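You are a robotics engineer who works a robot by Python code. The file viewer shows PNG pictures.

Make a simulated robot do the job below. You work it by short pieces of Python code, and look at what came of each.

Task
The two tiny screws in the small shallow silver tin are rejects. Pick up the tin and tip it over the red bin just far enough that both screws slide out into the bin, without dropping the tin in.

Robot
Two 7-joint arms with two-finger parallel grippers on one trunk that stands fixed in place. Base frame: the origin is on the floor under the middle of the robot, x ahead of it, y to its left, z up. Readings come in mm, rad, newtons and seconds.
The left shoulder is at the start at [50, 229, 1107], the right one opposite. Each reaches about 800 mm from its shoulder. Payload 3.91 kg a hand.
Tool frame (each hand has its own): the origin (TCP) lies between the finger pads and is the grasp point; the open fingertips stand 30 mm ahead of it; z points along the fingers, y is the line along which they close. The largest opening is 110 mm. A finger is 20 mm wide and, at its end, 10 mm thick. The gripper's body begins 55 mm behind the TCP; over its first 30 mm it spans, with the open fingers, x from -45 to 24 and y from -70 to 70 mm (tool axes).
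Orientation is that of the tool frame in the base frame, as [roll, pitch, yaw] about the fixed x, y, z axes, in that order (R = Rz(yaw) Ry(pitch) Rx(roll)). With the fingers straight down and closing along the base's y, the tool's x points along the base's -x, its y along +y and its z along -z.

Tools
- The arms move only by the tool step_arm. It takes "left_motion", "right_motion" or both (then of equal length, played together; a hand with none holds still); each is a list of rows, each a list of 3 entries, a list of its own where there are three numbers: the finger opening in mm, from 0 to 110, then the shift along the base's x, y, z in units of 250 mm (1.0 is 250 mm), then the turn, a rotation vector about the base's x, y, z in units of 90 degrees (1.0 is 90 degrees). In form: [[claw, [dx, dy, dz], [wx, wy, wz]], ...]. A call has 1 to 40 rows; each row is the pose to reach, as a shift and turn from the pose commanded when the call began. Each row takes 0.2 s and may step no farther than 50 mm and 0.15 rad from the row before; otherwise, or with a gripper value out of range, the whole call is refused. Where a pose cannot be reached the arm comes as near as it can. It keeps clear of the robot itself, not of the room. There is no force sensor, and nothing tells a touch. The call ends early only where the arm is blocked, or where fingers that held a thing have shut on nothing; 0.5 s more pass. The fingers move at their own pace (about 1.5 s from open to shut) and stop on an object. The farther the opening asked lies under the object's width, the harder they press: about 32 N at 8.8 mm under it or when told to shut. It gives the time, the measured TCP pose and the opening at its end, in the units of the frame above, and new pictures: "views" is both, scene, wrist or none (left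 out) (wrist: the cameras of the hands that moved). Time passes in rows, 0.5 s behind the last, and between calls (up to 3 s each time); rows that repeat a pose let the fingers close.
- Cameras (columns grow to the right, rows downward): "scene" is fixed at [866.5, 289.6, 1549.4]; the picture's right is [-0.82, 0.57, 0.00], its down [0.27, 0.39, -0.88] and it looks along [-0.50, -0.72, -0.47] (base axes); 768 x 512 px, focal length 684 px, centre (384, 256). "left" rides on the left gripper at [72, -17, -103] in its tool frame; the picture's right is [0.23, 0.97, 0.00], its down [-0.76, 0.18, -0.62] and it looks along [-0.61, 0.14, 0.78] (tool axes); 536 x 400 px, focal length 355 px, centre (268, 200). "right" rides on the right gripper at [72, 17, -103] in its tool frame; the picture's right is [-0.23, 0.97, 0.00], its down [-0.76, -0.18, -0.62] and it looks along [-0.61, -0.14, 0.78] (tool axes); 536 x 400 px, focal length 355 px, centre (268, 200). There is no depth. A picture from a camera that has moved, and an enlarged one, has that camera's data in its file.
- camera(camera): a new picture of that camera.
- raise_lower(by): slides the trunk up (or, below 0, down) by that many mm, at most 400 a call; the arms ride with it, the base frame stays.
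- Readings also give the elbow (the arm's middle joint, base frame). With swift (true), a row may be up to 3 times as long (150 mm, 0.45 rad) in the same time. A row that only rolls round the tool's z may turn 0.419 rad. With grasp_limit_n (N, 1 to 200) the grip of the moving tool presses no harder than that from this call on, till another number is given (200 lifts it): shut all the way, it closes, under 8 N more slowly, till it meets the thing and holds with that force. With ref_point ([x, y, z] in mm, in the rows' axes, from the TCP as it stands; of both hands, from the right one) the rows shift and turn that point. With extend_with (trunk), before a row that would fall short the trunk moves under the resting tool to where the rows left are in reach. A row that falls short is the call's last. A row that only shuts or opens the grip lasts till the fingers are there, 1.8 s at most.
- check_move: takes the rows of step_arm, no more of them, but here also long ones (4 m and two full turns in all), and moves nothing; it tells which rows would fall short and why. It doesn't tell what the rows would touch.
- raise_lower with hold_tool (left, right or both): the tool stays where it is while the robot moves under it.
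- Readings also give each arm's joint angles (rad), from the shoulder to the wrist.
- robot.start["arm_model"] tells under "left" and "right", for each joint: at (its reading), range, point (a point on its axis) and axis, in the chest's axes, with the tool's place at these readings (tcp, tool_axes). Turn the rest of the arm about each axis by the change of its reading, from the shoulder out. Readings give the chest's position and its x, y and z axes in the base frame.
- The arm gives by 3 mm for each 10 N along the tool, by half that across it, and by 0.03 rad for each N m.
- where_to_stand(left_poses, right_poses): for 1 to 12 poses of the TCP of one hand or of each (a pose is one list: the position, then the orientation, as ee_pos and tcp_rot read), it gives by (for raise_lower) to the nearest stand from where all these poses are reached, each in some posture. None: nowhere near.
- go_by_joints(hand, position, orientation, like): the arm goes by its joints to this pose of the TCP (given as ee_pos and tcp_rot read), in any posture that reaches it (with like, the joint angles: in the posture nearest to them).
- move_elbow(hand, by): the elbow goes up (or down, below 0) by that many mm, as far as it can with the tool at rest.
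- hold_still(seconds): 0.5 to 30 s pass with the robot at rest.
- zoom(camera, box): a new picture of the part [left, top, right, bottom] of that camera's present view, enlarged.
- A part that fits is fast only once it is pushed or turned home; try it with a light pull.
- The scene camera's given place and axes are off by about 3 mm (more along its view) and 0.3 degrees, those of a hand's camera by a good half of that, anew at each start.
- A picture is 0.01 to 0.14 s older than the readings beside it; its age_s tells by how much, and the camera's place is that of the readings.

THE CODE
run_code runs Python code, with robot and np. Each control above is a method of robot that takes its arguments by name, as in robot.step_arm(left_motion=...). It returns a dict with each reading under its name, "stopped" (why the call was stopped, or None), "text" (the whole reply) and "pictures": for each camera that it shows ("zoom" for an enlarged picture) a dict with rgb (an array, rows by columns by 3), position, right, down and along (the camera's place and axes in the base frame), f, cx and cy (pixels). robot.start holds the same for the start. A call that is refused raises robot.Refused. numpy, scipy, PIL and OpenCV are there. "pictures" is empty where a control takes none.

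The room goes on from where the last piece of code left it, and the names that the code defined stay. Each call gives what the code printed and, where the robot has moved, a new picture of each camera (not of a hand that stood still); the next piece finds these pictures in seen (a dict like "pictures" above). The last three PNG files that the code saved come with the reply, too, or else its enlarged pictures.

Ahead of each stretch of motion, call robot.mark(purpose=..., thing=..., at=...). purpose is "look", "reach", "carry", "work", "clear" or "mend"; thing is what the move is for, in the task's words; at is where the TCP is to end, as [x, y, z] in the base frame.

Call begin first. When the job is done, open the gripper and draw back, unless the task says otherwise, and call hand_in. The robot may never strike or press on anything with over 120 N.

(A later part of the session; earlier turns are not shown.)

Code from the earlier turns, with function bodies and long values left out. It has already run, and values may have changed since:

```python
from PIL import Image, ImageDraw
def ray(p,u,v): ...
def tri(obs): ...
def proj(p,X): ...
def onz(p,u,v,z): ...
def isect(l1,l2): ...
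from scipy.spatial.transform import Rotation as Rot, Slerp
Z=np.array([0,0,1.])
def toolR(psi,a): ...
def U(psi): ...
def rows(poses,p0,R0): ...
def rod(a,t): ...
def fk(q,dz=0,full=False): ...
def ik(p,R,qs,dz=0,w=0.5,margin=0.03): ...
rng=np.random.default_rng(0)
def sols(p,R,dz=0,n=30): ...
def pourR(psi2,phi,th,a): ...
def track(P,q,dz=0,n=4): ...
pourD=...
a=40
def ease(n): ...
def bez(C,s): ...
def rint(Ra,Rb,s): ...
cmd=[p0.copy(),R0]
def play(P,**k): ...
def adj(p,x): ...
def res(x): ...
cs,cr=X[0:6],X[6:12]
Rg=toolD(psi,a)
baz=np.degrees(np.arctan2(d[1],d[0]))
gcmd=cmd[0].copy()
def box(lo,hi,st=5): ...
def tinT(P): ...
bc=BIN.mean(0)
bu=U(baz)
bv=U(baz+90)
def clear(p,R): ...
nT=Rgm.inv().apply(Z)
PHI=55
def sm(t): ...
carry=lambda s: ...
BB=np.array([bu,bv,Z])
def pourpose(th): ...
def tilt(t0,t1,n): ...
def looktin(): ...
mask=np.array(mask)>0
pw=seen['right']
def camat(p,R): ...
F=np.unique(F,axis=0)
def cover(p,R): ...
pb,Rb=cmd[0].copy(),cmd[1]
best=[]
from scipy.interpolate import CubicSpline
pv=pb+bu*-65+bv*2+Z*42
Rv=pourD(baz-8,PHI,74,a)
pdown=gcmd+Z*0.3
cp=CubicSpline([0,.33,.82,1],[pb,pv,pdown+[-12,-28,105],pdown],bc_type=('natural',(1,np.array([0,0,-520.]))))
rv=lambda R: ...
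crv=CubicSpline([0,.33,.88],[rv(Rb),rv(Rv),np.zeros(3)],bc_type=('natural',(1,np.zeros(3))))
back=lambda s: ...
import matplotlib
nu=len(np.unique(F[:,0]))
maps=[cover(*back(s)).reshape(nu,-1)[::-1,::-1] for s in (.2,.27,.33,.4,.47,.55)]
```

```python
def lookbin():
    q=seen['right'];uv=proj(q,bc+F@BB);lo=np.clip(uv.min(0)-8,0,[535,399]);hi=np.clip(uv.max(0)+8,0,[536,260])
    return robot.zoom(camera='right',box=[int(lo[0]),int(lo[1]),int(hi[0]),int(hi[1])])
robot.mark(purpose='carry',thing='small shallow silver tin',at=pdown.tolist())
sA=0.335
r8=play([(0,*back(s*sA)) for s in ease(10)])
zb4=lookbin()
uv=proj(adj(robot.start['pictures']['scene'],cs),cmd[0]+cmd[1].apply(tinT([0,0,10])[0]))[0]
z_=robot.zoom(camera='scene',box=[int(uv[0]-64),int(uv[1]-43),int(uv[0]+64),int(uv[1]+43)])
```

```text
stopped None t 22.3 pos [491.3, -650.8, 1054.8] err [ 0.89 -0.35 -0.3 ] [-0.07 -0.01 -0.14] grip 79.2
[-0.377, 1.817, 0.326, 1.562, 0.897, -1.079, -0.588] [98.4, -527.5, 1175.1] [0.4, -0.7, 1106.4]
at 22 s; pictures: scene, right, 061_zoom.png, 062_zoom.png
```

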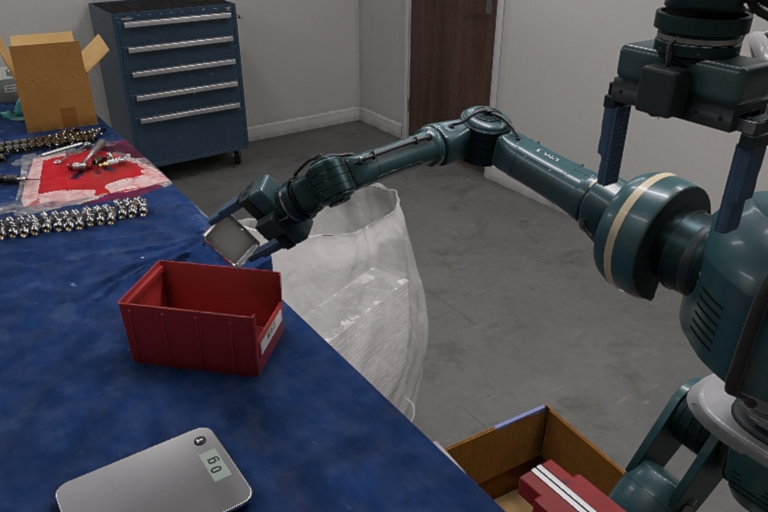

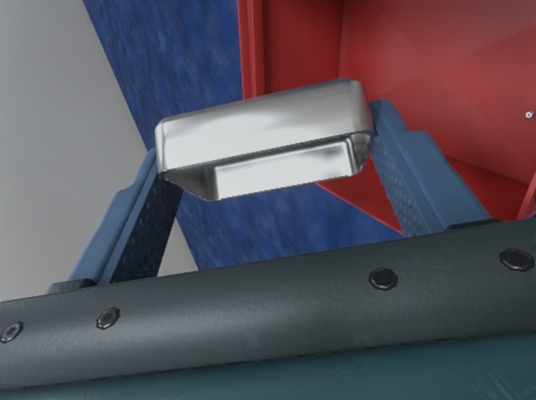

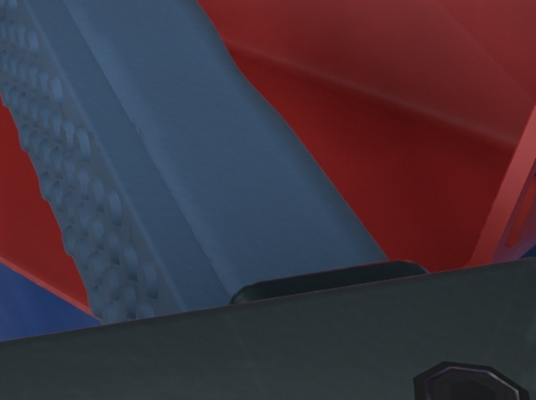

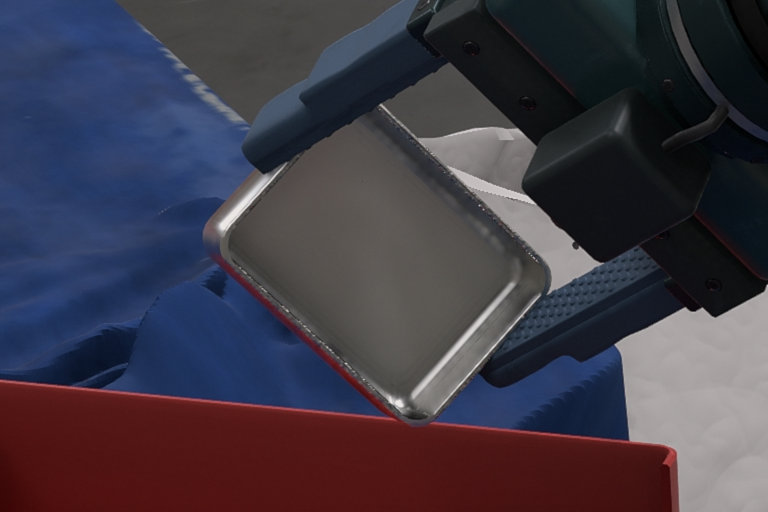

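```python
zb4=robot.zoom(camera='right',box=[296,0,536,190])
zb5=robot.zoom(camera='right',box=[446,80,536,148])
print(BB@(onz(adj(seen['right'],cr),529,114,826)-bc))
z_=robot.zoom(camera='scene',box=[150,290,400,450])
maps=[cover(*back(s)).reshape(nu,-1)[::-1,::-1] for s in (.335,.37,.4,.6,.65,.7,.75,.8)]
for i in range(nu): print('  '.join(''.join('#' if x else '.' for x in m[i]) for m in maps))
```

```text
[ -79.82   15.11 -120.  ]
.....########...  ..##########....  ##########......  ###############.  ...#############  ......##########  .........#######  ...........#####
.....########...  ...#########....  .#########......  ##############..  ...#############  ......##########  ........########  ..........######
.....########...  ...#########....  .#########......  #############...  ...#############  ......##########  ........########  ..........######
.....########...  ...#########....  .#########......  ############....  ..##############  .....###########  ........########  ..........######
.....#########..  ....#######.....  .#########......  ##########......  ..##############  .....###########  .......#########  .........#######
.....#########..  ...########.....  .#########......  #########.......  ..##############  .....###########  .......#########  .........#######
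.....#########..  ...########.....  .#########......  ########........  ..##############  .....###########  .......#########  ........########
....##########..  ...########.....  .########.......  #######.........  ..##############  ....############  ......##########  ........########
....##########..  ..#########.....  .########.......  ######..........  ..##############  ....############  ......##########  ................
....##########..  ..#########.....  #########.......  #####...........  ..############..  ....############  ......##########  ................
...###########..  ..#########.....  #########.......  ####............  ..##########....  ....############  .....###########  ................
...###########..  .##########.....  #########.......  ##..............  ..########......  ...#############  .....###########  ................
...###########..  .##########.....  #########.......  #...............  .#######........  ...#############  ................  ................
..############..  ###########.....  #########.......  ................  .#####..........  ...#############  ................  ................
.#############..  ###########.....  #########.......  ................  .###............  ................  ................  ................
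##############..  ###########.....  ########........  ................  .#..............  ................  ................  ................
##############..  ###########.....  ########........  ................  ................  ................  ................  ................
##############..  ###########.....  ########........  ................  ................  ................  ................  ................
##############..  ###########.....  ########........  ................  ................  ................  ................  ................
############....  ###########.....  ########........  ................  ................  ................  ................  ................
#########.......  ###########.....  ########........  ................  ................  ................  ................  ................
######..........  ###########.....  ########........  ................  ................  ................  ................  ................
###.............  ######..........  ................  ................  ................  ................  ................  ................
................  ................  ................  ................  ................  ................  ................  ................
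................  ................  ................  ................  ................  ................  ................  ................
at 22 s; pictures: 064_zoom.png, 065_zoom.png, 066_zoom.png
```

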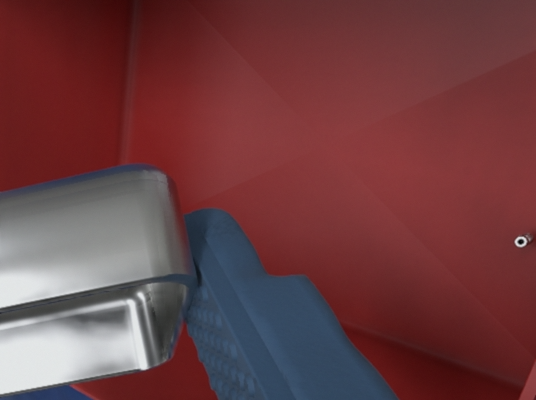

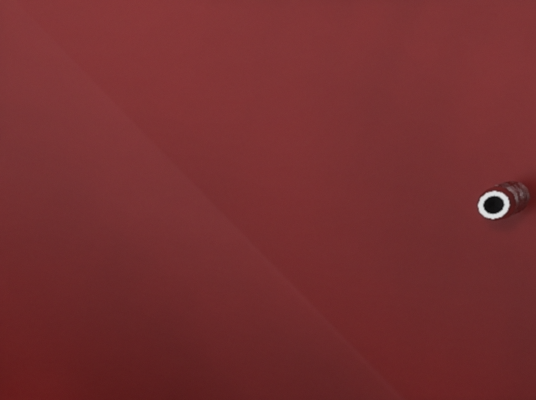

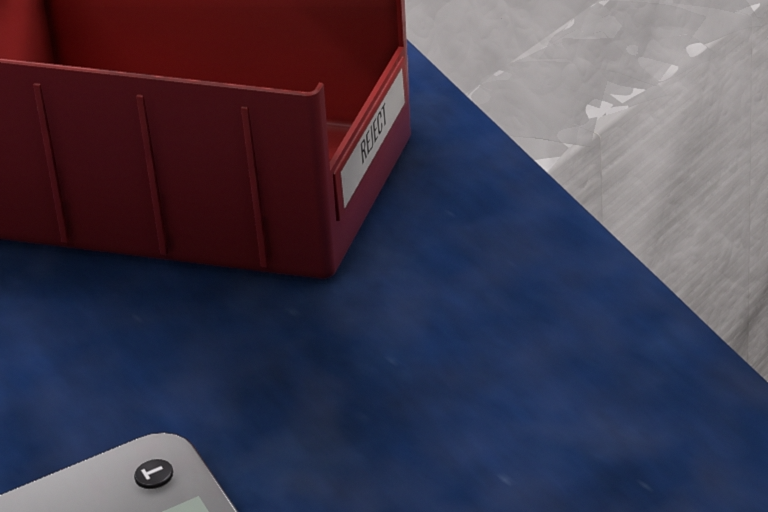

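```python
seenF=cover(*back(sA))|cover(pb,Rb)
wt=(~seenF)*np.where(F[:,0]<-40,3,1.)
pc,Rc=cmd[0].copy(),cmd[1]
best=[]
for i in range(30000):
    p=pc+rng.uniform([-30,0,-10],[70,120,70]);R=Rot.from_rotvec(rng.normal(0,.25,3))*rint(Rc,Rg,rng.uniform(0,.3))
    ex=np.degrees((R*Rc.inv()).magnitude()+(Rg*R.inv()).magnitude()-(Rg*Rc.inv()).magnitude())
    exl=np.linalg.norm(p-pc)+np.linalg.norm(cp(.75)-p)-np.linalg.norm(cp(.75)-pc)
    best.append(((cover(p,R)*wt).sum()/wt.sum(),ex,exl,p,R))
best.sort(key=lambda b:-b[0]);ch=[]
for mx,ml in ((6,15),(12,25),(20,35),(30,50),(50,90)):
    b=[b for b in best if b[1]<=mx and b[2]<=ml][0];ch.append(b)
    print(np.round(b[:3],2),b[3]-pc,np.degrees((b[4]*Rc.inv()).as_rotvec()),b[4].apply([0,0,1]),clear(b[3],b[4]))
maps=[m.reshape(nu,-1)[::-1,::-1] for m in [seenF]+[cover(b[3],b[4]) for b in ch]]
for i in range(nu): print('  '.join(''.join('#' if x else '.' for x in m[i]) for m in maps))
```

```text
[ 0.44  4.96 12.  ] [-14.57   6.49   2.65] [  4.41   3.81 -10.06] [ 0.33 -0.68 -0.65] {'tin': 68, 'fing': 60, 'body': 126, 'cam': 180, 'wrist': 170}
[ 0.52 11.   17.71] [-13.4   13.12  15.4 ] [  1.46   6.32 -16.87] [ 0.22 -0.75 -0.63] {'tin': 77, 'fing': 75, 'body': 131, 'cam': 199, 'wrist': 175}
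[ 0.66 19.73  9.33] [13.2   5.18  1.58] [  9.9   16.05 -20.03] [ 0.07 -0.64 -0.77] {'tin': 66, 'fing': 76, 'body': 122, 'cam': 197, 'wrist': 168}
[ 0.76 29.32 36.2 ] [42.79  7.84 -6.85] [ -2.66  18.53 -22.04] [ 0.01 -0.78 -0.62] {'tin': 52, 'fing': 68, 'body': 92, 'cam': 173, 'wrist': 140}
[ 0.92 37.44 49.3 ] [47.88  8.99 15.28] [ 15.4   24.74 -41.3 ] [-0.29 -0.54 -0.79] {'tin': 64, 'fing': 77, 'body': 140, 'cam': 210, 'wrist': 189}
.....#########..  ........########  ............####  ............####  ###...........##  ######..........
.....#########..  .........#######  ............####  ............####  ###............#  ######..........
.....########...  .........#######  ............####  ............####  ###...........##  #####...........
.....########...  .........#######  ............####  ............####  ###...........##  #####...........
.....#########..  .........#######  .............###  ............####  ###...........##  #####...........
.....#########..  .........#######  .............###  ............####  ###...........##  #####...........
.....#########..  .........#######  #............###  ............####  ###...........##  ####............
....##########..  .........#######  ##..........####  ...........#####  ####..........##  ####............
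....##########..  .........#######  ###.........####  ...........#####  ####..........##  ####............
....##########..  ........########  ##.........#####  #...........####  #####........###  ###............#
...###########..  ........########  ..........######  #...........####  ####........####  ###............#
...###########..  ........########  ..........######  #..........#####  ##..........####  ###...........##
...###########..  .......#########  .........#######  #..........#####  ...........#####  ###...........##
..############..  ......##########  ........########  ###........#####  ..........######  ###...........##
.#############..  ......##########  .......#########  #.........######  .........#######  ###..........###
##############..  .....###########  .......#########  .........#######  ........########  .............###
##############..  ....############  ......##########  .........#######  .......#########  ............####
##############..  ...#############  ....############  ........########  .....###########  ...........#####
##############..  ..#############.  ...#############  .......#########  ...#############  ..........######
############....  .##############.  .###############  .....###########  ..##############  ........########
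#########.......  ###############.  ################  ....############  ################  .....###########
######..........  ###############.  ################  ..##############  ################  ..##############
###.............  ###############.  ################  ################  ################  ################
................  ................  ................  ###############.  ################  ################
................  ................  ................  ................  ................  ################
at 22 s; pictures: none, as the robot has not moved
```

```python
from scipy.optimize import differential_evolution
wt=(~seenF)*np.where(F[:,0]<-40,3,1.)*np.where((F[:,0]<-105)|(np.abs(F[:,1])>65),2.5,1)*np.where((F[:,1]<-40)&(F[:,0]>-20),.3,1)
def cand(x): return pc+x[:3],Rot.from_rotvec(np.radians(x[3:]))*Rc
def stats(x):
    p,R=cand(x)
    ex=np.degrees((R*Rc.inv()).magnitude()+(Rg*R.inv()).magnitude()-(Rg*Rc.inv()).magnitude())
    exl=np.linalg.norm(p-pc)+np.linalg.norm(cp(.8)-p)-np.linalg.norm(cp(.8)-pc)
    return (cover(p,R)*wt).sum()/wt.sum(),ex,exl
ch=[]
for k in (0.008,0.004):
    o=differential_evolution(lambda x:np.dot(stats(x),[-1,k,k*.5]),[(-10,80),(5,90),(-5,50),(-20,50),(-20,60),(-50,30)],seed=1,maxiter=60,polish=False)
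    ch.append(cand(o.x));print(o.x,np.round(stats(o.x),2),clear(*ch[-1]),BB@(camat(*ch[-1])['position']-bc),np.degrees(np.arccos(ch[-1][1].apply(nT)[2])))
    print(robot.check_move(right_motion=rows([(0,*ch[-1]),(0,*back(.7)),(0,*back(.88)),(0,*back(1))],*cmd))['text'])
maps=[m.reshape(nu,-1)[::-1,::-1] for m in [seenF]+[cover(*b) for b in ch]]
for i in range(nu): print('  '.join(''.join('#' if x else '.' for x in m[i]) for m in maps))
```

```text
[ 31.85   5.14  -3.52  18.97  23.4  -40.05] [ 0.98 34.52 26.17] {'tin': 53, 'fing': 63, 'body': 124, 'cam': 195, 'wrist': 173} [-130.13   21.51  214.48] 68.05034093995997
right hand would fall short: row 1 (row 1: joint 1, 2 at its end (1 is at the shoulder); short by 4.0 mm and 0.052 rad; another posture of the arm reaches the last pose; with extend_with the robot looks for a place from which the rows are in reach)
[ 19.08  87.21   0.51  48.05  45.1  -31.97] [ 0.86 67.52  8.8 ] {'tin': 42, 'fing': 67, 'body': 145, 'cam': 215, 'wrist': 193} [-131.01   32.33  231.51] 60.40193038662121
right hand would fall short: row 1, 2 (row 1: joint 1 at its end (1 is at the shoulder); short by 18.0 mm and 0.262 rad; another posture of the arm reaches the last pose; with extend_with the robot looks for a place from which the rows are in reach)
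.....#########..  ######..........  ####............
.....#########..  ######..........  ######..........
.....########...  ######..........  #######.........
.....########...  #####...........  ########........
.....#########..  #####...........  #########.......
.....#########..  #####...........  ##########......
.....#########..  #####...........  ###########.....
....##########..  ####............  ############....
....##########..  ####...........#  ##############..
....##########..  ####...........#  ###############.
...###########..  ###............#  ################
...###########..  ###...........##  ################
...###########..  ###...........##  .###############
..############..  ###..........###  .###############
.#############..  ##...........###  ..##############
##############..  ###..........###  ..##############
##############..  .##.........####  ..##############
##############..  ............####  ...#############
##############..  ............####  ...#############
############....  ..........######  ....############
#########.......  ........########  .....###########
######..........  ......##########  ....############
###.............  ...#############  ....############
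................  ################  ....############
................  ################  ...#############
at 22 s; pictures: scene
```

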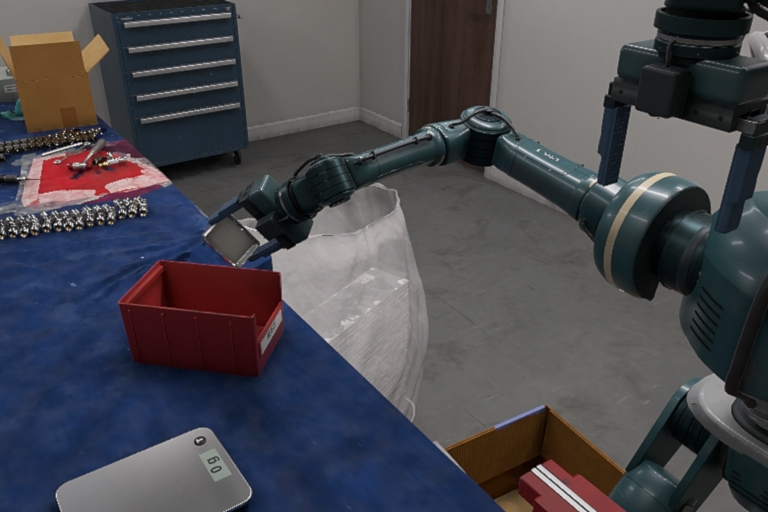

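```python
sh=np.array([50.4,-229.7,1106.1])
def wd(x):
    p,R=cand(x);return np.linalg.norm(p+R.apply([0,0,-190])-sh)
print(wd(np.array([31.85,5.14,-3.52,18.97,23.4,-40.05])),wd(np.zeros(6)))
ch=[]
for lim_ in (560,575,590):
    o=differential_evolution(lambda x:np.dot(stats(x),[-1,.008,.004])+.02*max(0,wd(x)-lim_),[(-10,80),(3,90),(-5,60),(-20,50),(-20,60),(-50,30)],seed=1,maxiter=80,polish=False)
    ch.append(cand(o.x));print(o.x,np.round(stats(o.x),2),wd(o.x),clear(*ch[-1]),BB@(camat(*ch[-1])['position']-bc))
    print(robot.check_move(right_motion=rows([(0,*cand(o.x*s)) for s in ease(8)]+[(0,*back(.7)),(0,*back(.88)),(0,*back(1))],*cmd))['text'])
maps=[m.reshape(nu,-1)[::-1,::-1] for m in [seenF]+[cover(*b) for b in ch]]
for i in range(nu): print('  '.join(''.join('#' if x else '.' for x in m[i]) for m in maps))
```

```text
618.6917714720903 459.5174735595321
[  1.41   3.11  -1.35  15.27  15.39 -33.64] [ 0.69 22.8   0.2 ] 559.0302417869029 {'tin': 67, 'fing': 76, 'body': 122, 'cam': 199, 'wrist': 169} [-165.68  -12.35  205.06]
every row is in reach
[  0.7    3.44  -1.91  16.34  15.44 -34.99] [ 0.69 23.29  0.08] 562.27037354944 {'tin': 66, 'fing': 75, 'body': 122, 'cam': 199, 'wrist': 170} [-165.63  -11.62  205.24]
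every row is in reach
[  0.62   3.66  -0.72  18.85  14.24 -38.21] [ 0.69 23.19  0.06] 568.8217938882736 {'tin': 66, 'fing': 74, 'body': 125, 'cam': 200, 'wrist': 173} [-165.91   -9.87  206.52]
every row is in reach
.....#########..  #####...........  #####...........  ######..........
.....#########..  #####...........  #####...........  #####...........
.....########...  #####...........  #####...........  #####...........
.....########...  #####...........  #####...........  #####...........
.....#########..  ####............  #####...........  #####...........
.....#########..  ####............  #####...........  #####...........
.....#########..  ####............  ####............  ####............
....##########..  ####...........#  ####............  ####............
....##########..  ####...........#  ####...........#  ####............
....##########..  ####...........#  ####...........#  ####...........#
...###########..  ####...........#  ####...........#  ###............#
...###########..  ###...........##  ###............#  ###...........##
...###########..  ###...........##  ###...........##  ###...........##
..############..  ####..........##  ####..........##  ###...........##
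.#############..  #####.........##  ####..........##  ####.........###
##############..  .............###  .............###  .............###
##############..  .............###  .............###  .............###
##############..  ...........#####  ............####  ............####
##############..  ..........######  ..........######  ..........######
############....  ........########  .........#######  .........#######
#########.......  ......##########  .......#########  ......##########
######..........  ....############  ....############  ..##############
###.............  ################  ################  ################
................  ################  ################  ################
................  ................  ................  ................
at 22 s; pictures: scene
```

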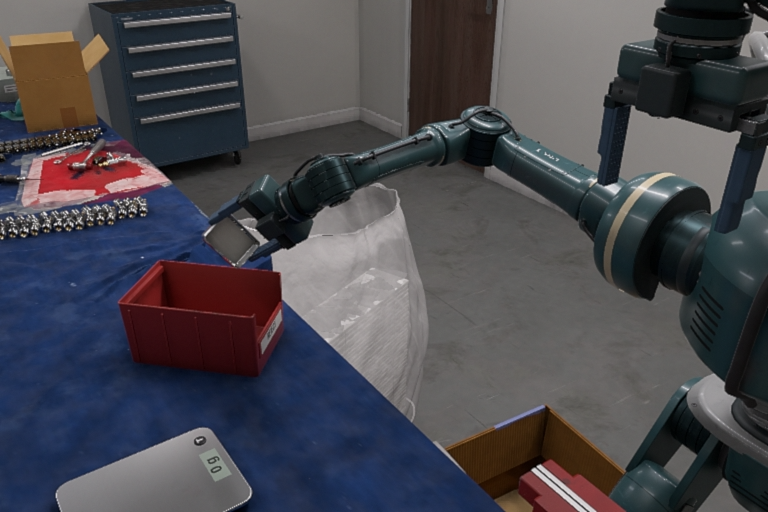

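```python
cbu=lambda x:(bu@(camat(*cand(x))['position']-bc))
ch=[];xs=[]
for lim_,sd in ((580,1),(595,2),(595,3)):
    o=differential_evolution(lambda x:np.dot(stats(x),[-1,.008,.003])+.02*max(0,wd(x)-lim_)+.02*max(0,-129-cbu(x)),[(-10,80),(-15,90),(-10,60),(-20,50),(-20,60),(-50,30)],seed=sd,maxiter=120,polish=False)
    ch.append(cand(o.x));xs.append(o.x);print(o.x,np.round(stats(o.x),2),wd(o.x),clear(*ch[-1]),BB@(camat(*ch[-1])['position']-bc))
    print(robot.check_move(right_motion=rows([(0,*cand(o.x*s)) for s in ease(8)]+[(0,*back(.7)),(0,*back(.88)),(0,*back(1))],*cmd))['text'])
maps=[m.reshape(nu,-1)[::-1,::-1] for m in [seenF]+[cover(*b) for b in ch]]
for i in range(nu): print('  '.join(''.join('#' if x else '.' for x in m[i]) for m in maps))
```

```text
[ 23.86 -12.07  -9.71  13.44  21.68 -24.16] [ 0.96 27.29 36.39] 579.7188517196565 {'tin': 63, 'fing': 71, 'body': 113, 'cam': 192, 'wrist': 160} [-128.91  -15.92  203.2 ]
every row is in reach
[ 18.32 -14.55  -9.58  16.78  21.93 -28.5 ] [ 0.98 28.38 35.58] 589.7407812979252 {'tin': 66, 'fing': 70, 'body': 117, 'cam': 194, 'wrist': 164} [-128.97  -18.56  205.23]
every row is in reach
[ 22.23 -13.11  -7.42  15.42  21.66 -28.8 ] [ 0.97 28.29 36.42] 590.1977709091984 {'tin': 65, 'fing': 74, 'body': 117, 'cam': 195, 'wrist': 164} [-128.92  -12.8   206.53]
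every row is in reach
.....#########..  ###...........##  ####............  ####...........#
.....#########..  ###...........##  ####...........#  ####...........#
.....########...  ###...........##  ####...........#  ####...........#
.....########...  ###...........##  ####...........#  ####...........#
.....#########..  ###...........##  ####...........#  ####...........#
.....#########..  ###..........###  ####...........#  ####...........#
.....#########..  ###..........###  ####...........#  ####...........#
....##########..  ###..........###  ####..........##  ####..........##
....##########..  ###..........###  ####..........##  ####..........##
....##########..  ###..........###  ####..........##  ###...........##
...###########..  ###..........###  ###...........##  ###...........##
...###########..  ###..........###  ###...........##  ###...........##
...###########..  ###..........###  ###...........##  ###...........##
..############..  ###..........###  ###..........###  ####.........###
.#############..  ####.........###  ####.........###  ####.........###
##############..  ###.........####  #####........###  ###..........###
##############..  ...........#####  .............###  ............####
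##############..  ..........######  ...........#####  ...........#####
##############..  .........#######  ..........######  ..........######
############....  ........########  .........#######  ........########
#########.......  ......##########  .......#########  .......#########
######..........  ....############  ......##########  ....############
###.............  ..##############  ...#############  .###############
................  ################  ################  ################
................  ################  ################  ################
at 22 s; pictures: scene
```

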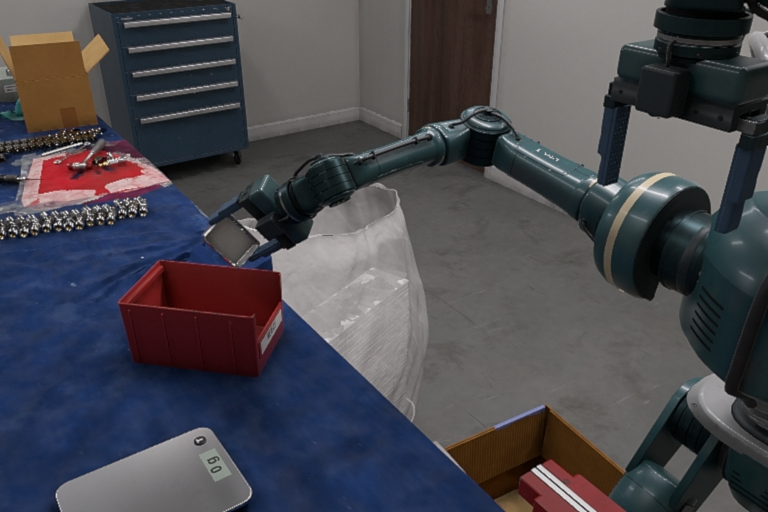

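```python
P=[(0,*cand(xs[2]*s)) for s in ease(8)]
robot.mark(purpose='look',thing='screws in the red bin',at=P[-1][1].tolist())
r9=play(P)
z_=robot.zoom(camera='right',box=[336,0,536,150])
z_=robot.zoom(camera='right',box=[336,100,536,250])
z_=robot.zoom(camera='right',box=[180,130,400,290])
```

```text
stopped None t 24.1 pos [514.3, -663.9, 1046.9] err [ 1.66 -0.34 -0.78] [-0.05 -0.2  -0.18] grip 79.2
[-1.058, 2.36, 0.562, 0.637, 1.676, -1.433, -0.826] [257.3, -439.3, 1204.1] [0.6, -0.7, 1106.4]
at 24 s; pictures: scene, right, 079_zoom.png, 080_zoom.png, 081_zoom.png
```

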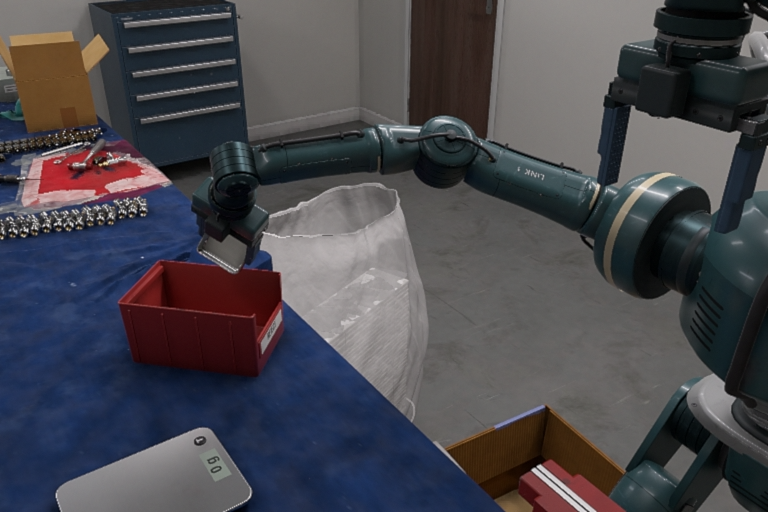

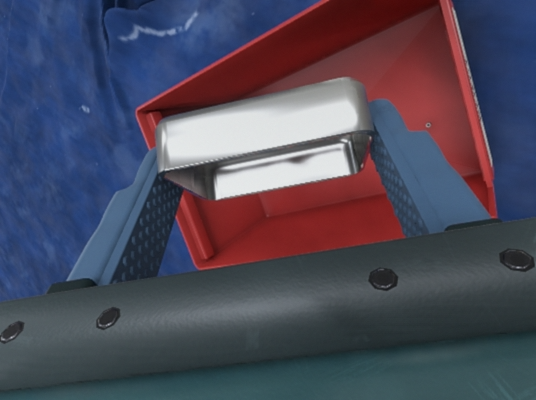

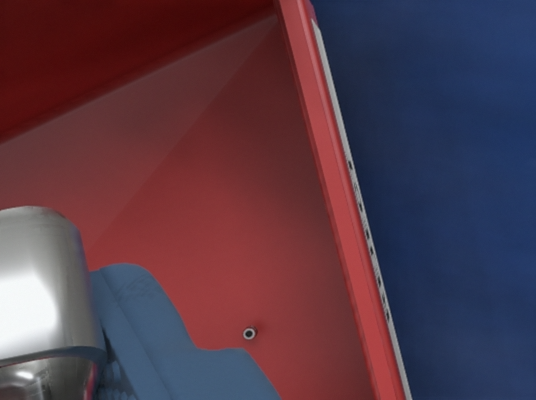

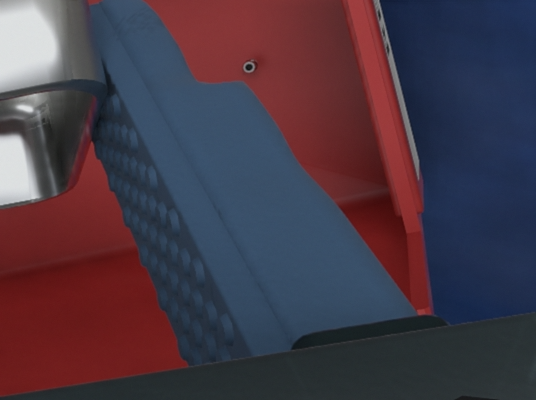

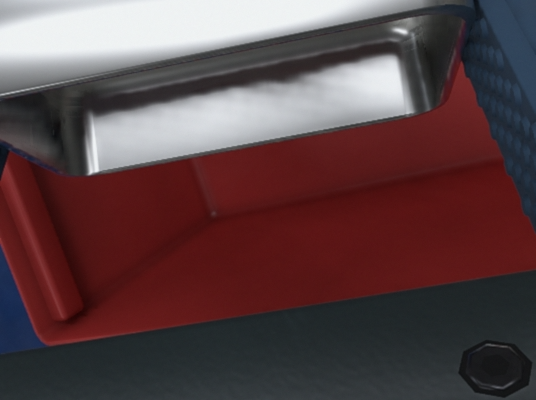

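```python
import cv2,glob
v9=seen['right']
views=[adj(zb4['pictures']['zoom'],cr),adj(v9,cr),adj(pw,cr)]
fulls=[camat(np.array(r8['right_ee_pos']),Rot.from_euler('xyz',r8['right_tcp_rot'])),v9,pw]
gu,gv=np.meshgrid(np.arange(120,-120,-.4),np.arange(-78,78,.4));G=np.c_[gu.ravel(),gv.ravel(),np.full(gu.size,-121.)]
out=np.zeros((gu.size,3),'uint8');out[:]=[0,160,0]
for q,fq in list(zip(views,fulls))[::-1]:
    Wp=bc+G@BB;uv=proj(q,Wp);uf=proj(adj(fq,cr),Wp)
    ok=(uv>=0).all(1)&(uv<[536,400]).all(1)&(uf>=0).all(1)&(uf<[536,400]).all(1)
    ok[ok]=mask[uf[ok,1].astype(int),uf[ok,0].astype(int)]
    c=BB@(q['position']-bc);D=c-G
    for ax,val,top,ext in ((1,71,0,116),(1,-71,0,116)):
        t=(val-G[:,ax])/D[:,ax];H=G+D*t[:,None];ok&=~((t>0)&(t<1)&(H[:,2]<top))
    out[ok]=q['rgb'][uv[ok,1].astype(int),uv[ok,0].astype(int)]
Image.fromarray(out.reshape(*gu.shape,3)).save('floor.png')
def tiles(cam,boxes,name,cols=2,gam=.7):
    T=[robot.zoom(camera=cam,box=b)['pictures']['zoom'] for b in boxes]
    I=[(255*(t['rgb']/255.)**gam).astype('uint8') for t in T]
    Image.fromarray(np.vstack([np.hstack(I[i:i+cols]) for i in range(0,len(I),cols)])).save(name);return T
T1=tiles('right',[[405,0,495,67],[420,60,510,127],[435,120,525,187],[40,75,130,142],[270,25,360,92],[340,0,430,67]],'t1.png',3)
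T2=tiles('right',[[0,0,200,150],[150,0,350,150],[0,140,200,290],[436,0,536,230]],'t2.png',2)
```

```text
at 24 s; pictures: floor.png, t1.png, t2.png
```

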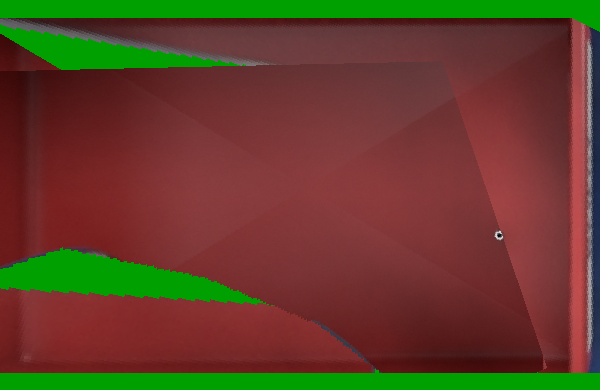

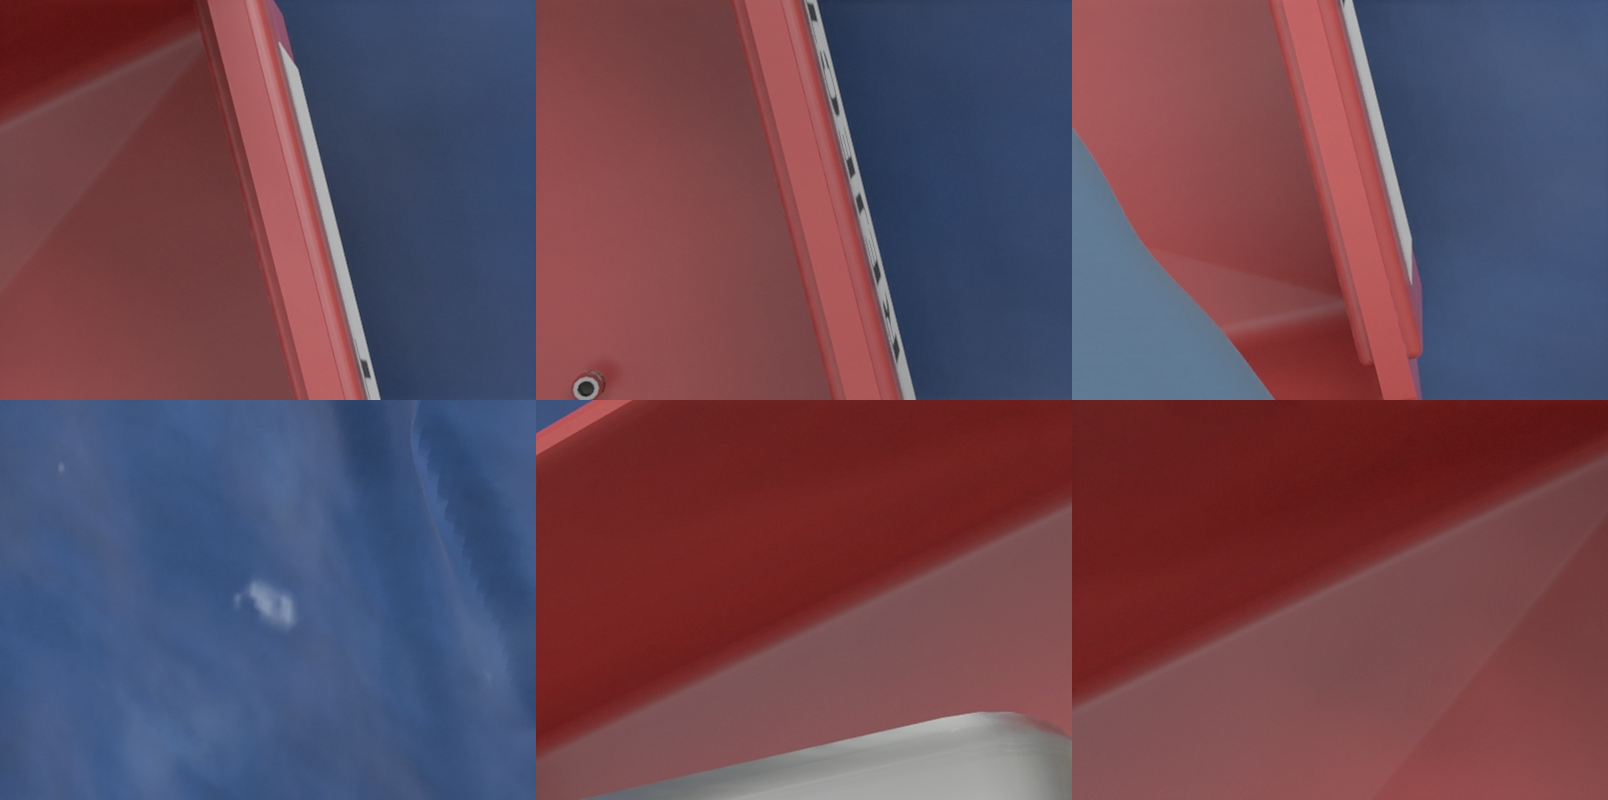

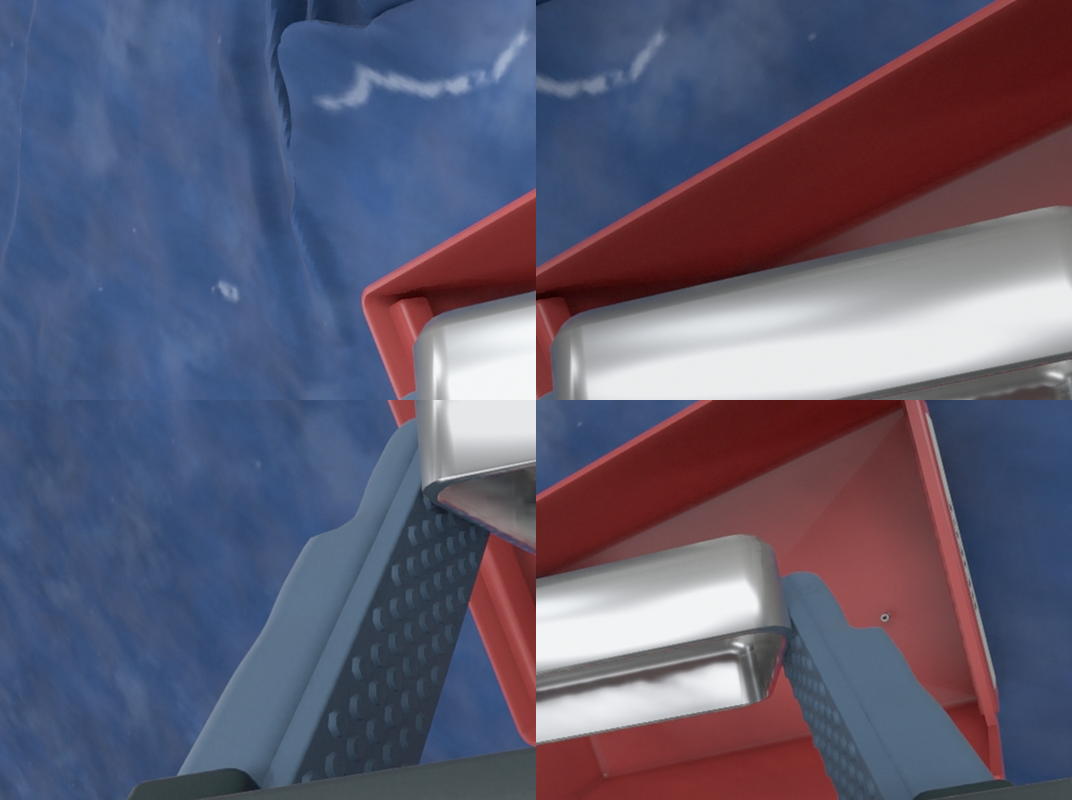

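```python
acc=np.mean([robot.zoom(camera='right',box=[405,10,494,77])['pictures']['zoom']['rgb'].astype(float) for i in range(3)],0)
cx_,cy_=int(262*90/89),int(266-10*400/67)
c=acc[cy_-60:cy_+60,cx_-70:cx_+50]
c1=np.clip((c-c.min((0,1)))/(c.max((0,1))-c.min((0,1))),0,1)*255
c2=np.clip(c*1.6,0,255)
Image.fromarray(np.hstack([c1,c2]).astype('uint8')).resize((1440,720),Image.BICUBIC).save('speck.png')
print(BB@(onz(adj(T1[0],cr),262,266,829)-bc))
```

```text
[-107.57  -37.72 -117.  ]
at 24 s; pictures: speck.png
```

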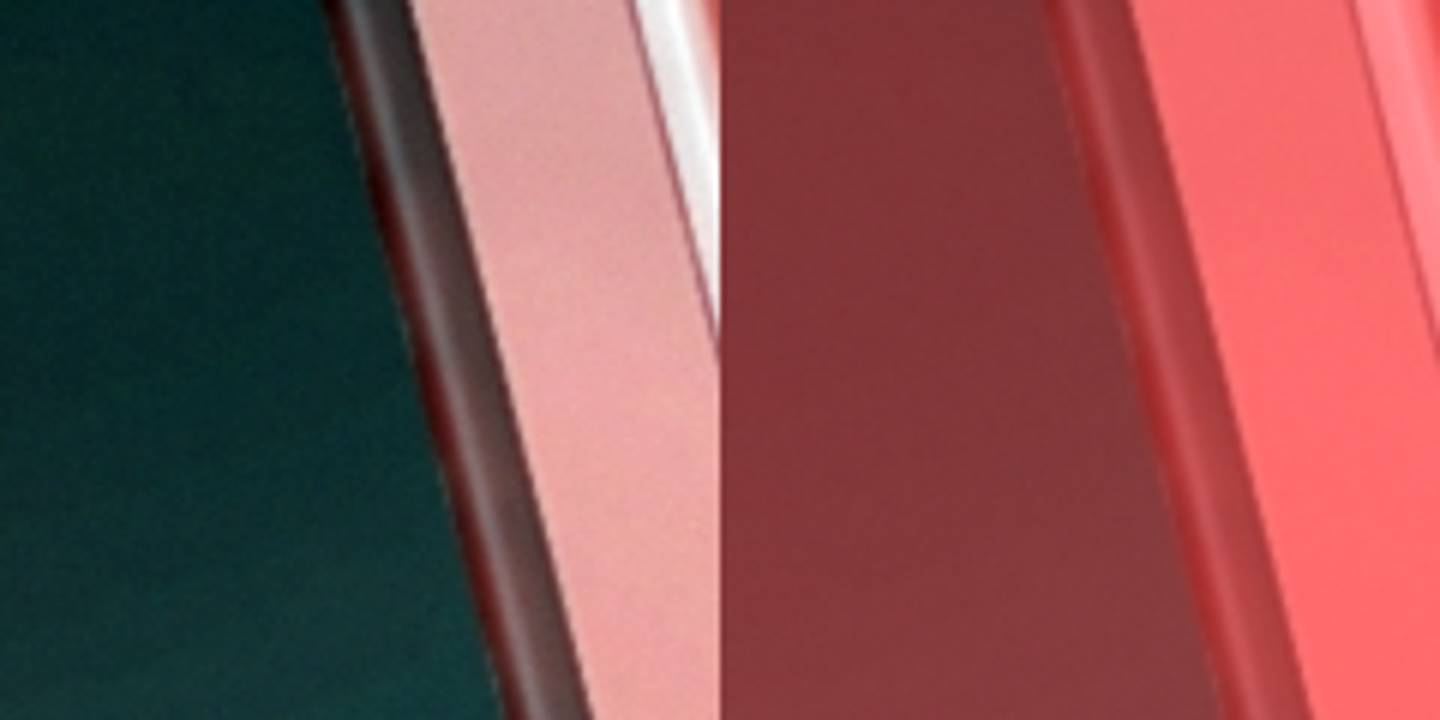

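```python
c=T1[0]['rgb'][226:306,222:302].astype(float)
zz=robot.zoom(camera='right',box=[405,10,494,77])['pictures']['zoom'];uv=proj(zz,onz(T1[0],262,266,829))[0].astype(int);print(uv)
c2=zz['rgb'][uv[1]-40:uv[1]+40,uv[0]-40:uv[0]+40].astype(float)
Image.fromarray(np.clip(np.hstack([c,c2])*1.8,0,255).astype('uint8')).resize((1120,560),Image.BICUBIC).save('speck.png')
T3=tiles('scene',[[170,195,298,281],[250,300,420,413],[100,350,300,483],[280,380,478,512]],'t3.png',2)
pc,Rc=cmd[0].copy(),cmd[1]
def back2(s): return bez([pc,pc+[-10,130,20],pdown+[-12,-45,215],pdown+Z*130,pdown],s),rint(Rc,Rg,1-(1-min(1,s/.85))**1.5)
un=((F[:,0]>5)&(F[:,1]>18)&(F[:,1]<48))|((F[:,0]>15)&(F[:,1]<-45))
ss=(.1,.2,.3,.4,.45,.5,.55,.6)
for s in np.linspace(0,1,21):
    p,R=back2(s);print(round(s,2),p,min(clear(p,R).values()),cover(p,R)[un].mean().round(2))
maps=[cover(*back2(s)).reshape(nu,-1)[::-1,::-1] for s in ss]
for i in range(nu): print('  '.join(''.join('#' if x else '.' for x in m[i]) for m in maps))
```

```text
[264 207]
0.0 [ 512.64 -663.56 1047.68] 65 0.35
0.05 [ 510.9  -637.74 1051.37] 52 0.48
0.1 [ 509.66 -612.42 1054.29] 41 0.48
0.15 [ 508.88 -587.75 1056.28] 39 0.54
0.2 [ 508.51 -563.91 1057.17] 46 0.74
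0.25 [ 508.51 -541.04 1056.82] 59 0.9
0.3 [ 508.83 -519.26 1055.1 ] 68 0.97
0.35 [ 509.44 -498.69 1051.9 ] 74 1.0
0.4 [ 510.29 -479.44 1047.12] 76 1.0
0.45 [ 511.33 -461.59 1040.68] 79 0.68
0.5 [ 512.52 -445.22 1032.51] 84 0.52
0.55 [ 513.82 -430.38 1022.58] 90 0.49
0.6 [ 515.17 -417.12 1010.85] 96 0.48
0.65 [ 516.54 -405.48  997.3 ] 103 0.48
0.7 [ 517.88 -395.46  981.94] 111 0.48
0.75 [ 519.14 -387.07  964.78] 120 0.35
0.8 [ 520.28 -380.31  945.86] 126 0.13
0.85 [ 521.24 -375.13  925.22] 131 0.0
0.9 [ 521.99 -371.51  902.95] 135 0.0
0.95 [ 522.48 -369.39  879.11] 137 0.0
1.0 [ 522.65 -368.7   853.8 ] 138 0.0
...........#####  .......#########  ....############  ...#############  .....###########  .......#########  .........#######  ...........#####
...........#####  .......#########  ....############  ...#############  .....###########  .......#########  .........#######  ..........######
..........######  ......##########  ...#############  ...#############  .....###########  .......#########  .........#######  ..........######
..........######  ......##########  ..##############  ...#############  .....###########  .......#########  ........########  .........#######
..........######  .....###########  .###############  ...#############  .....###########  .......#########  ........########  .........#######
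.........#######  .....###########  .###############  ...#############  .....###########  .......#########  ........########  ........########
.........#######  ....############  .###############  ...#############  .....###########  ......##########  .......#########  ........########
.........#######  ....############  .###############  ...#############  .....###########  ......##########  .......#########  ........########
........########  ...#############  .###############  ...#############  .....###########  ......##########  ......##########  .......#########
........########  ...#############  .###############  ...#############  .....###########  .....###########  ......##########  .......#########
........########  ..##############  .###############  ...#############  ....############  .....###########  ......##########  ......##########
.......#########  ..#############.  .##############.  ...#############  ....############  .....###########  .....###########  ......##########
.......#########  .#############..  .#############..  ...#############  ....############  ....############  .....###########  .....###########
.......#########  .############...  .###########....  ...#############  ...#############  ....############  .....###########  .....###########
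......##########  ############....  .##########.....  ..############..  ...#############  ....############  ....############  ................
......#########.  ###########.....  .#########......  ..##########....  ...#############  ...#############  ....############  ................
......#########.  ##########......  .#######........  ..########......  ...##########...  ...#############  ................  ................
.....#########..  #########.......  .######.........  ..######........  ..#########.....  ................  ................  ................
....#########...  ########........  #####...........  ..####..........  ................  ................  ................  ................
..##########....  #######.........  ####............  ................  ................  ................  ................  ................
############....  ######..........  ................  ................  ................  ................  ................  ................
###########.....  #####...........  ................  ................  ................  ................  ................  ................
##########......  ................  ................  ................  ................  ................  ................  ................
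................  ................  ................  ................  ................  ................  ................  ................
................  ................  ................  ................  ................  ................  ................  ................
at 24 s; pictures: speck.png, t3.png
```

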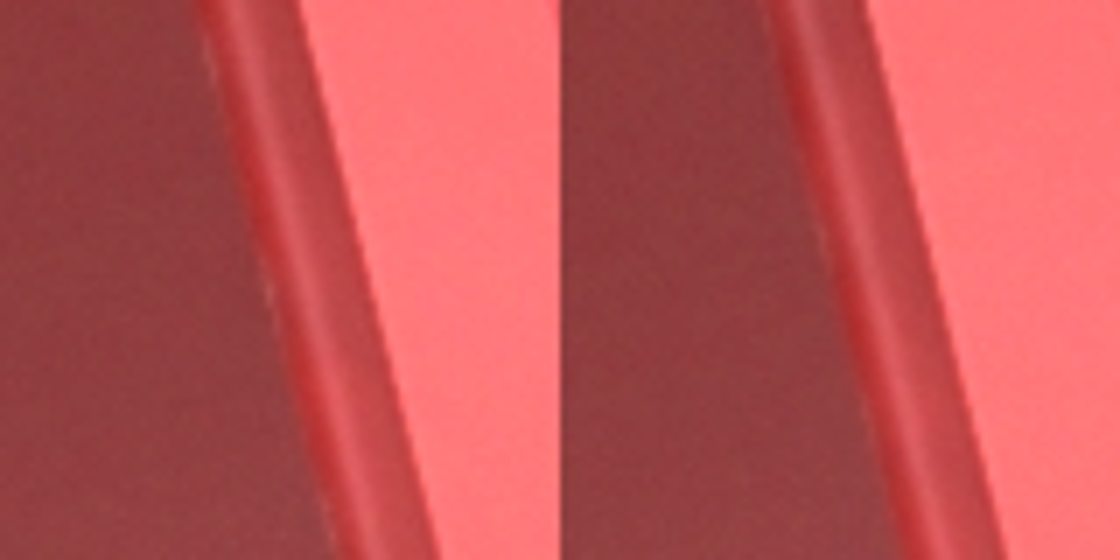

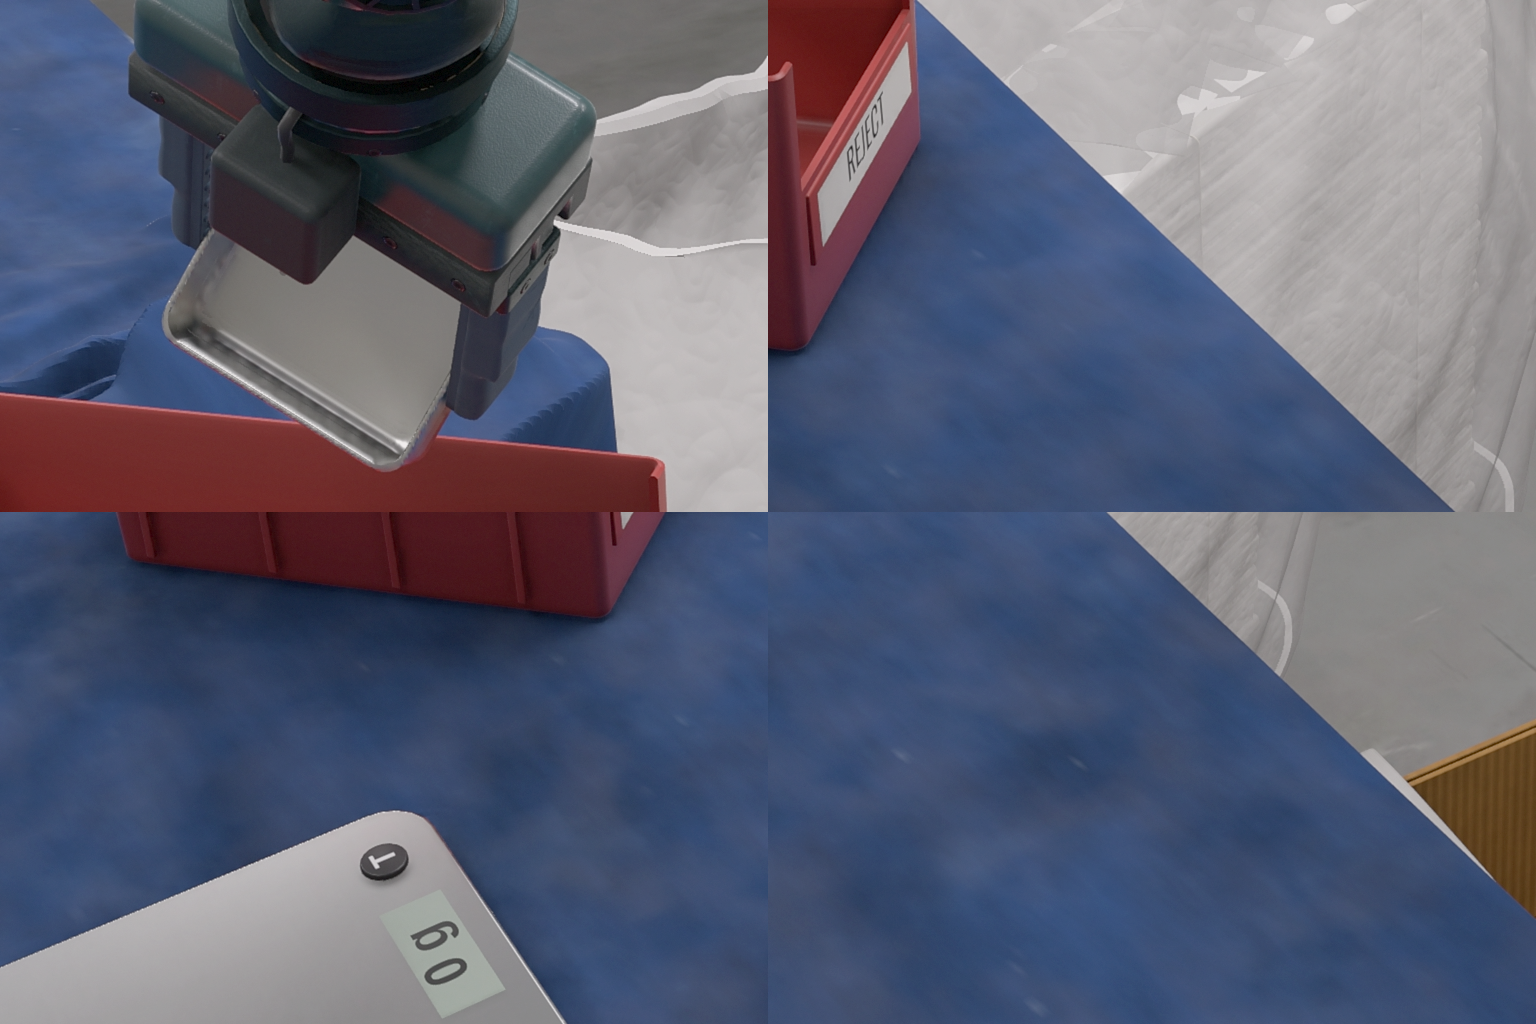

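```python
wt=(F[:,0]<-105)*3.+((F[:,0]>10)&(F[:,1]>20)&(F[:,1]<45))*1.+((F[:,0]>30)&(F[:,1]<-48))*.4
print(stats(np.zeros(6)))
ch=[];xs=[]
for sd in (1,2,3):
    o=differential_evolution(lambda x:np.dot(stats(x),[-1,.008,.003])+.001*np.linalg.norm(x[3:])+.02*max(0,wd(x)-590)+.03*max(0,-110-cbu(x)),[(-30,60),(-50,50),(-20,30),(-30,30),(-30,30),(-30,30)],seed=sd,maxiter=120,polish=False)
    ch.append(cand(o.x));xs.append(o.x);print(o.x,np.round(stats(o.x),2),wd(o.x),clear(*ch[-1]),BB@(camat(*ch[-1])['position']-bc))
    print(robot.check_move(right_motion=rows([(0,*cand(o.x*s)) for s in ease(5)]+[(0,*back(.7)),(0,*back(.88)),(0,*back(1))],*cmd))['text'])
maps=[m.reshape(nu,-1)[::-1,::-1] for m in [wt>0]+[cover(*b) for b in ch]]
for i in range(nu): print('  '.join(''.join('#' if x else '.' for x in m[i]) for m in maps))
```

```text
(np.float64(0.6688453159041394), np.float64(0.0), np.float64(0.0))
[ 0.72  3.97  0.57 17.87 -8.61 14.09] [ 0.73 24.39  0.45] 589.8451398315806 {'tin': 59, 'fing': 74, 'body': 144, 'cam': 188, 'wrist': 191} [-109.75  -58.36  201.57]
every row is in reach
[ 0.66  2.9   0.65 17.83 -8.8  14.13] [ 0.73 24.35  0.47] 589.9748489224181 {'tin': 60, 'fing': 75, 'body': 144, 'cam': 187, 'wrist': 191} [-109.3   -59.39  201.38]
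every row is in reach
[-1.06  1.72  0.27 18.05 -9.24 14.29] [ 0.73 24.56  0.46] 588.900143837545 {'tin': 61, 'fing': 76, 'body': 144, 'cam': 186, 'wrist': 192} [-109.74  -62.37  200.37]
every row is in reach
...###.......###  ...############.  ...############.  ...############.
...###.......###  ...############.  ...############.  ...############.
...###.......###  ...############.  ...############.  ...############.
...###.......###  ...###########..  ...###########..  ...###########..
...###.......###  ...###########..  ...###########..  ...###########..
...###.......###  ...###########..  ...###########..  ...###########..
...###.......###  ...###########..  ...###########..  ...###########..
...###.......###  ...##########...  ...##########...  ...##########...
...###.......###  ...##########...  ...##########...  ...##########...
...###..........  ...##########...  ...##########...  ...##########...
...###..........  ...##########...  ...##########...  ...##########...
................  ....########....  ....########....  ....########....
................  ....########....  ....########....  ....########....
................  ....########....  ....########....  ....########....
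................  ....########....  ....########....  ....########....
................  ....########....  ....########....  ....########....
................  ....#######.....  ....#######.....  ....#######.....
................  ....#######.....  ....#######.....  ....#######.....
................  ....#######.....  ....#######.....  ....#######.....
................  ...########.....  ...########.....  ...########.....
................  ...#######......  ..########......  ..########......
................  ..########......  ..########......  ..########......
................  .#########......  .#########......  .#########......
................  ##########......  ##########......  ##########......
################  ##########......  ##########......  ##########......
at 24 s; pictures: scene
```

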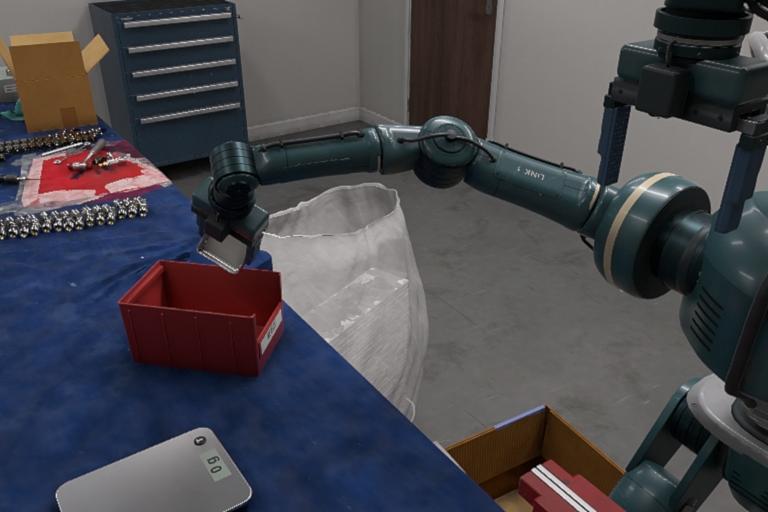

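```python
wt=(F[:,0]<-105)*1.
xs=[]
for lim_ in (592,598,603):
    o=differential_evolution(lambda x:-stats(x)[0]+.002*np.linalg.norm(x[:3])+.005*np.linalg.norm(x[3:])+.02*max(0,wd(x)-lim_)+.03*max(0,-113-cbu(x)),[(-10,40),(-40,20),(-20,20),(-15,15),(-15,15),(-15,15)],seed=1,maxiter=100,tol=1e-4,polish=False)
    xs.append(o.x);print(o.x,np.round(stats(o.x),2),wd(o.x),clear(*cand(o.x)),BB@(camat(*cand(o.x))['position']-bc))
    print(robot.check_move(right_motion=rows([(0,*cand(o.x*s)) for s in ease(4)]+[(0,*back2(s)) for s in (.2,.4,.6,.8,1)],*cmd))['text'])
```

```text
[ 4.45 -6.78 -1.07  2.54  1.43  8.23] [ 1.   14.3  14.48] 591.9779206454295 {'tin': 67, 'fing': 72, 'body': 120, 'cam': 194, 'wrist': 167} [-112.99  -25.5   208.5 ]
every row is in reach
[  7.45 -11.16  -2.06   0.91   0.33   3.95] [ 1.    6.49 23.91] 597.9823349671841 {'tin': 66, 'fing': 73, 'body': 116, 'cam': 192, 'wrist': 164} [-113.    -20.92  205.43]
every row is in reach
[  8.1  -13.68  -2.82   0.14   0.09   0.85] [ 1.    1.41 28.73] 602.9787951262563 {'tin': 66, 'fing': 73, 'body': 114, 'cam': 191, 'wrist': 162} [-113.   -17.8  203.9]
every row is in reach
at 24 s; pictures: scene
```

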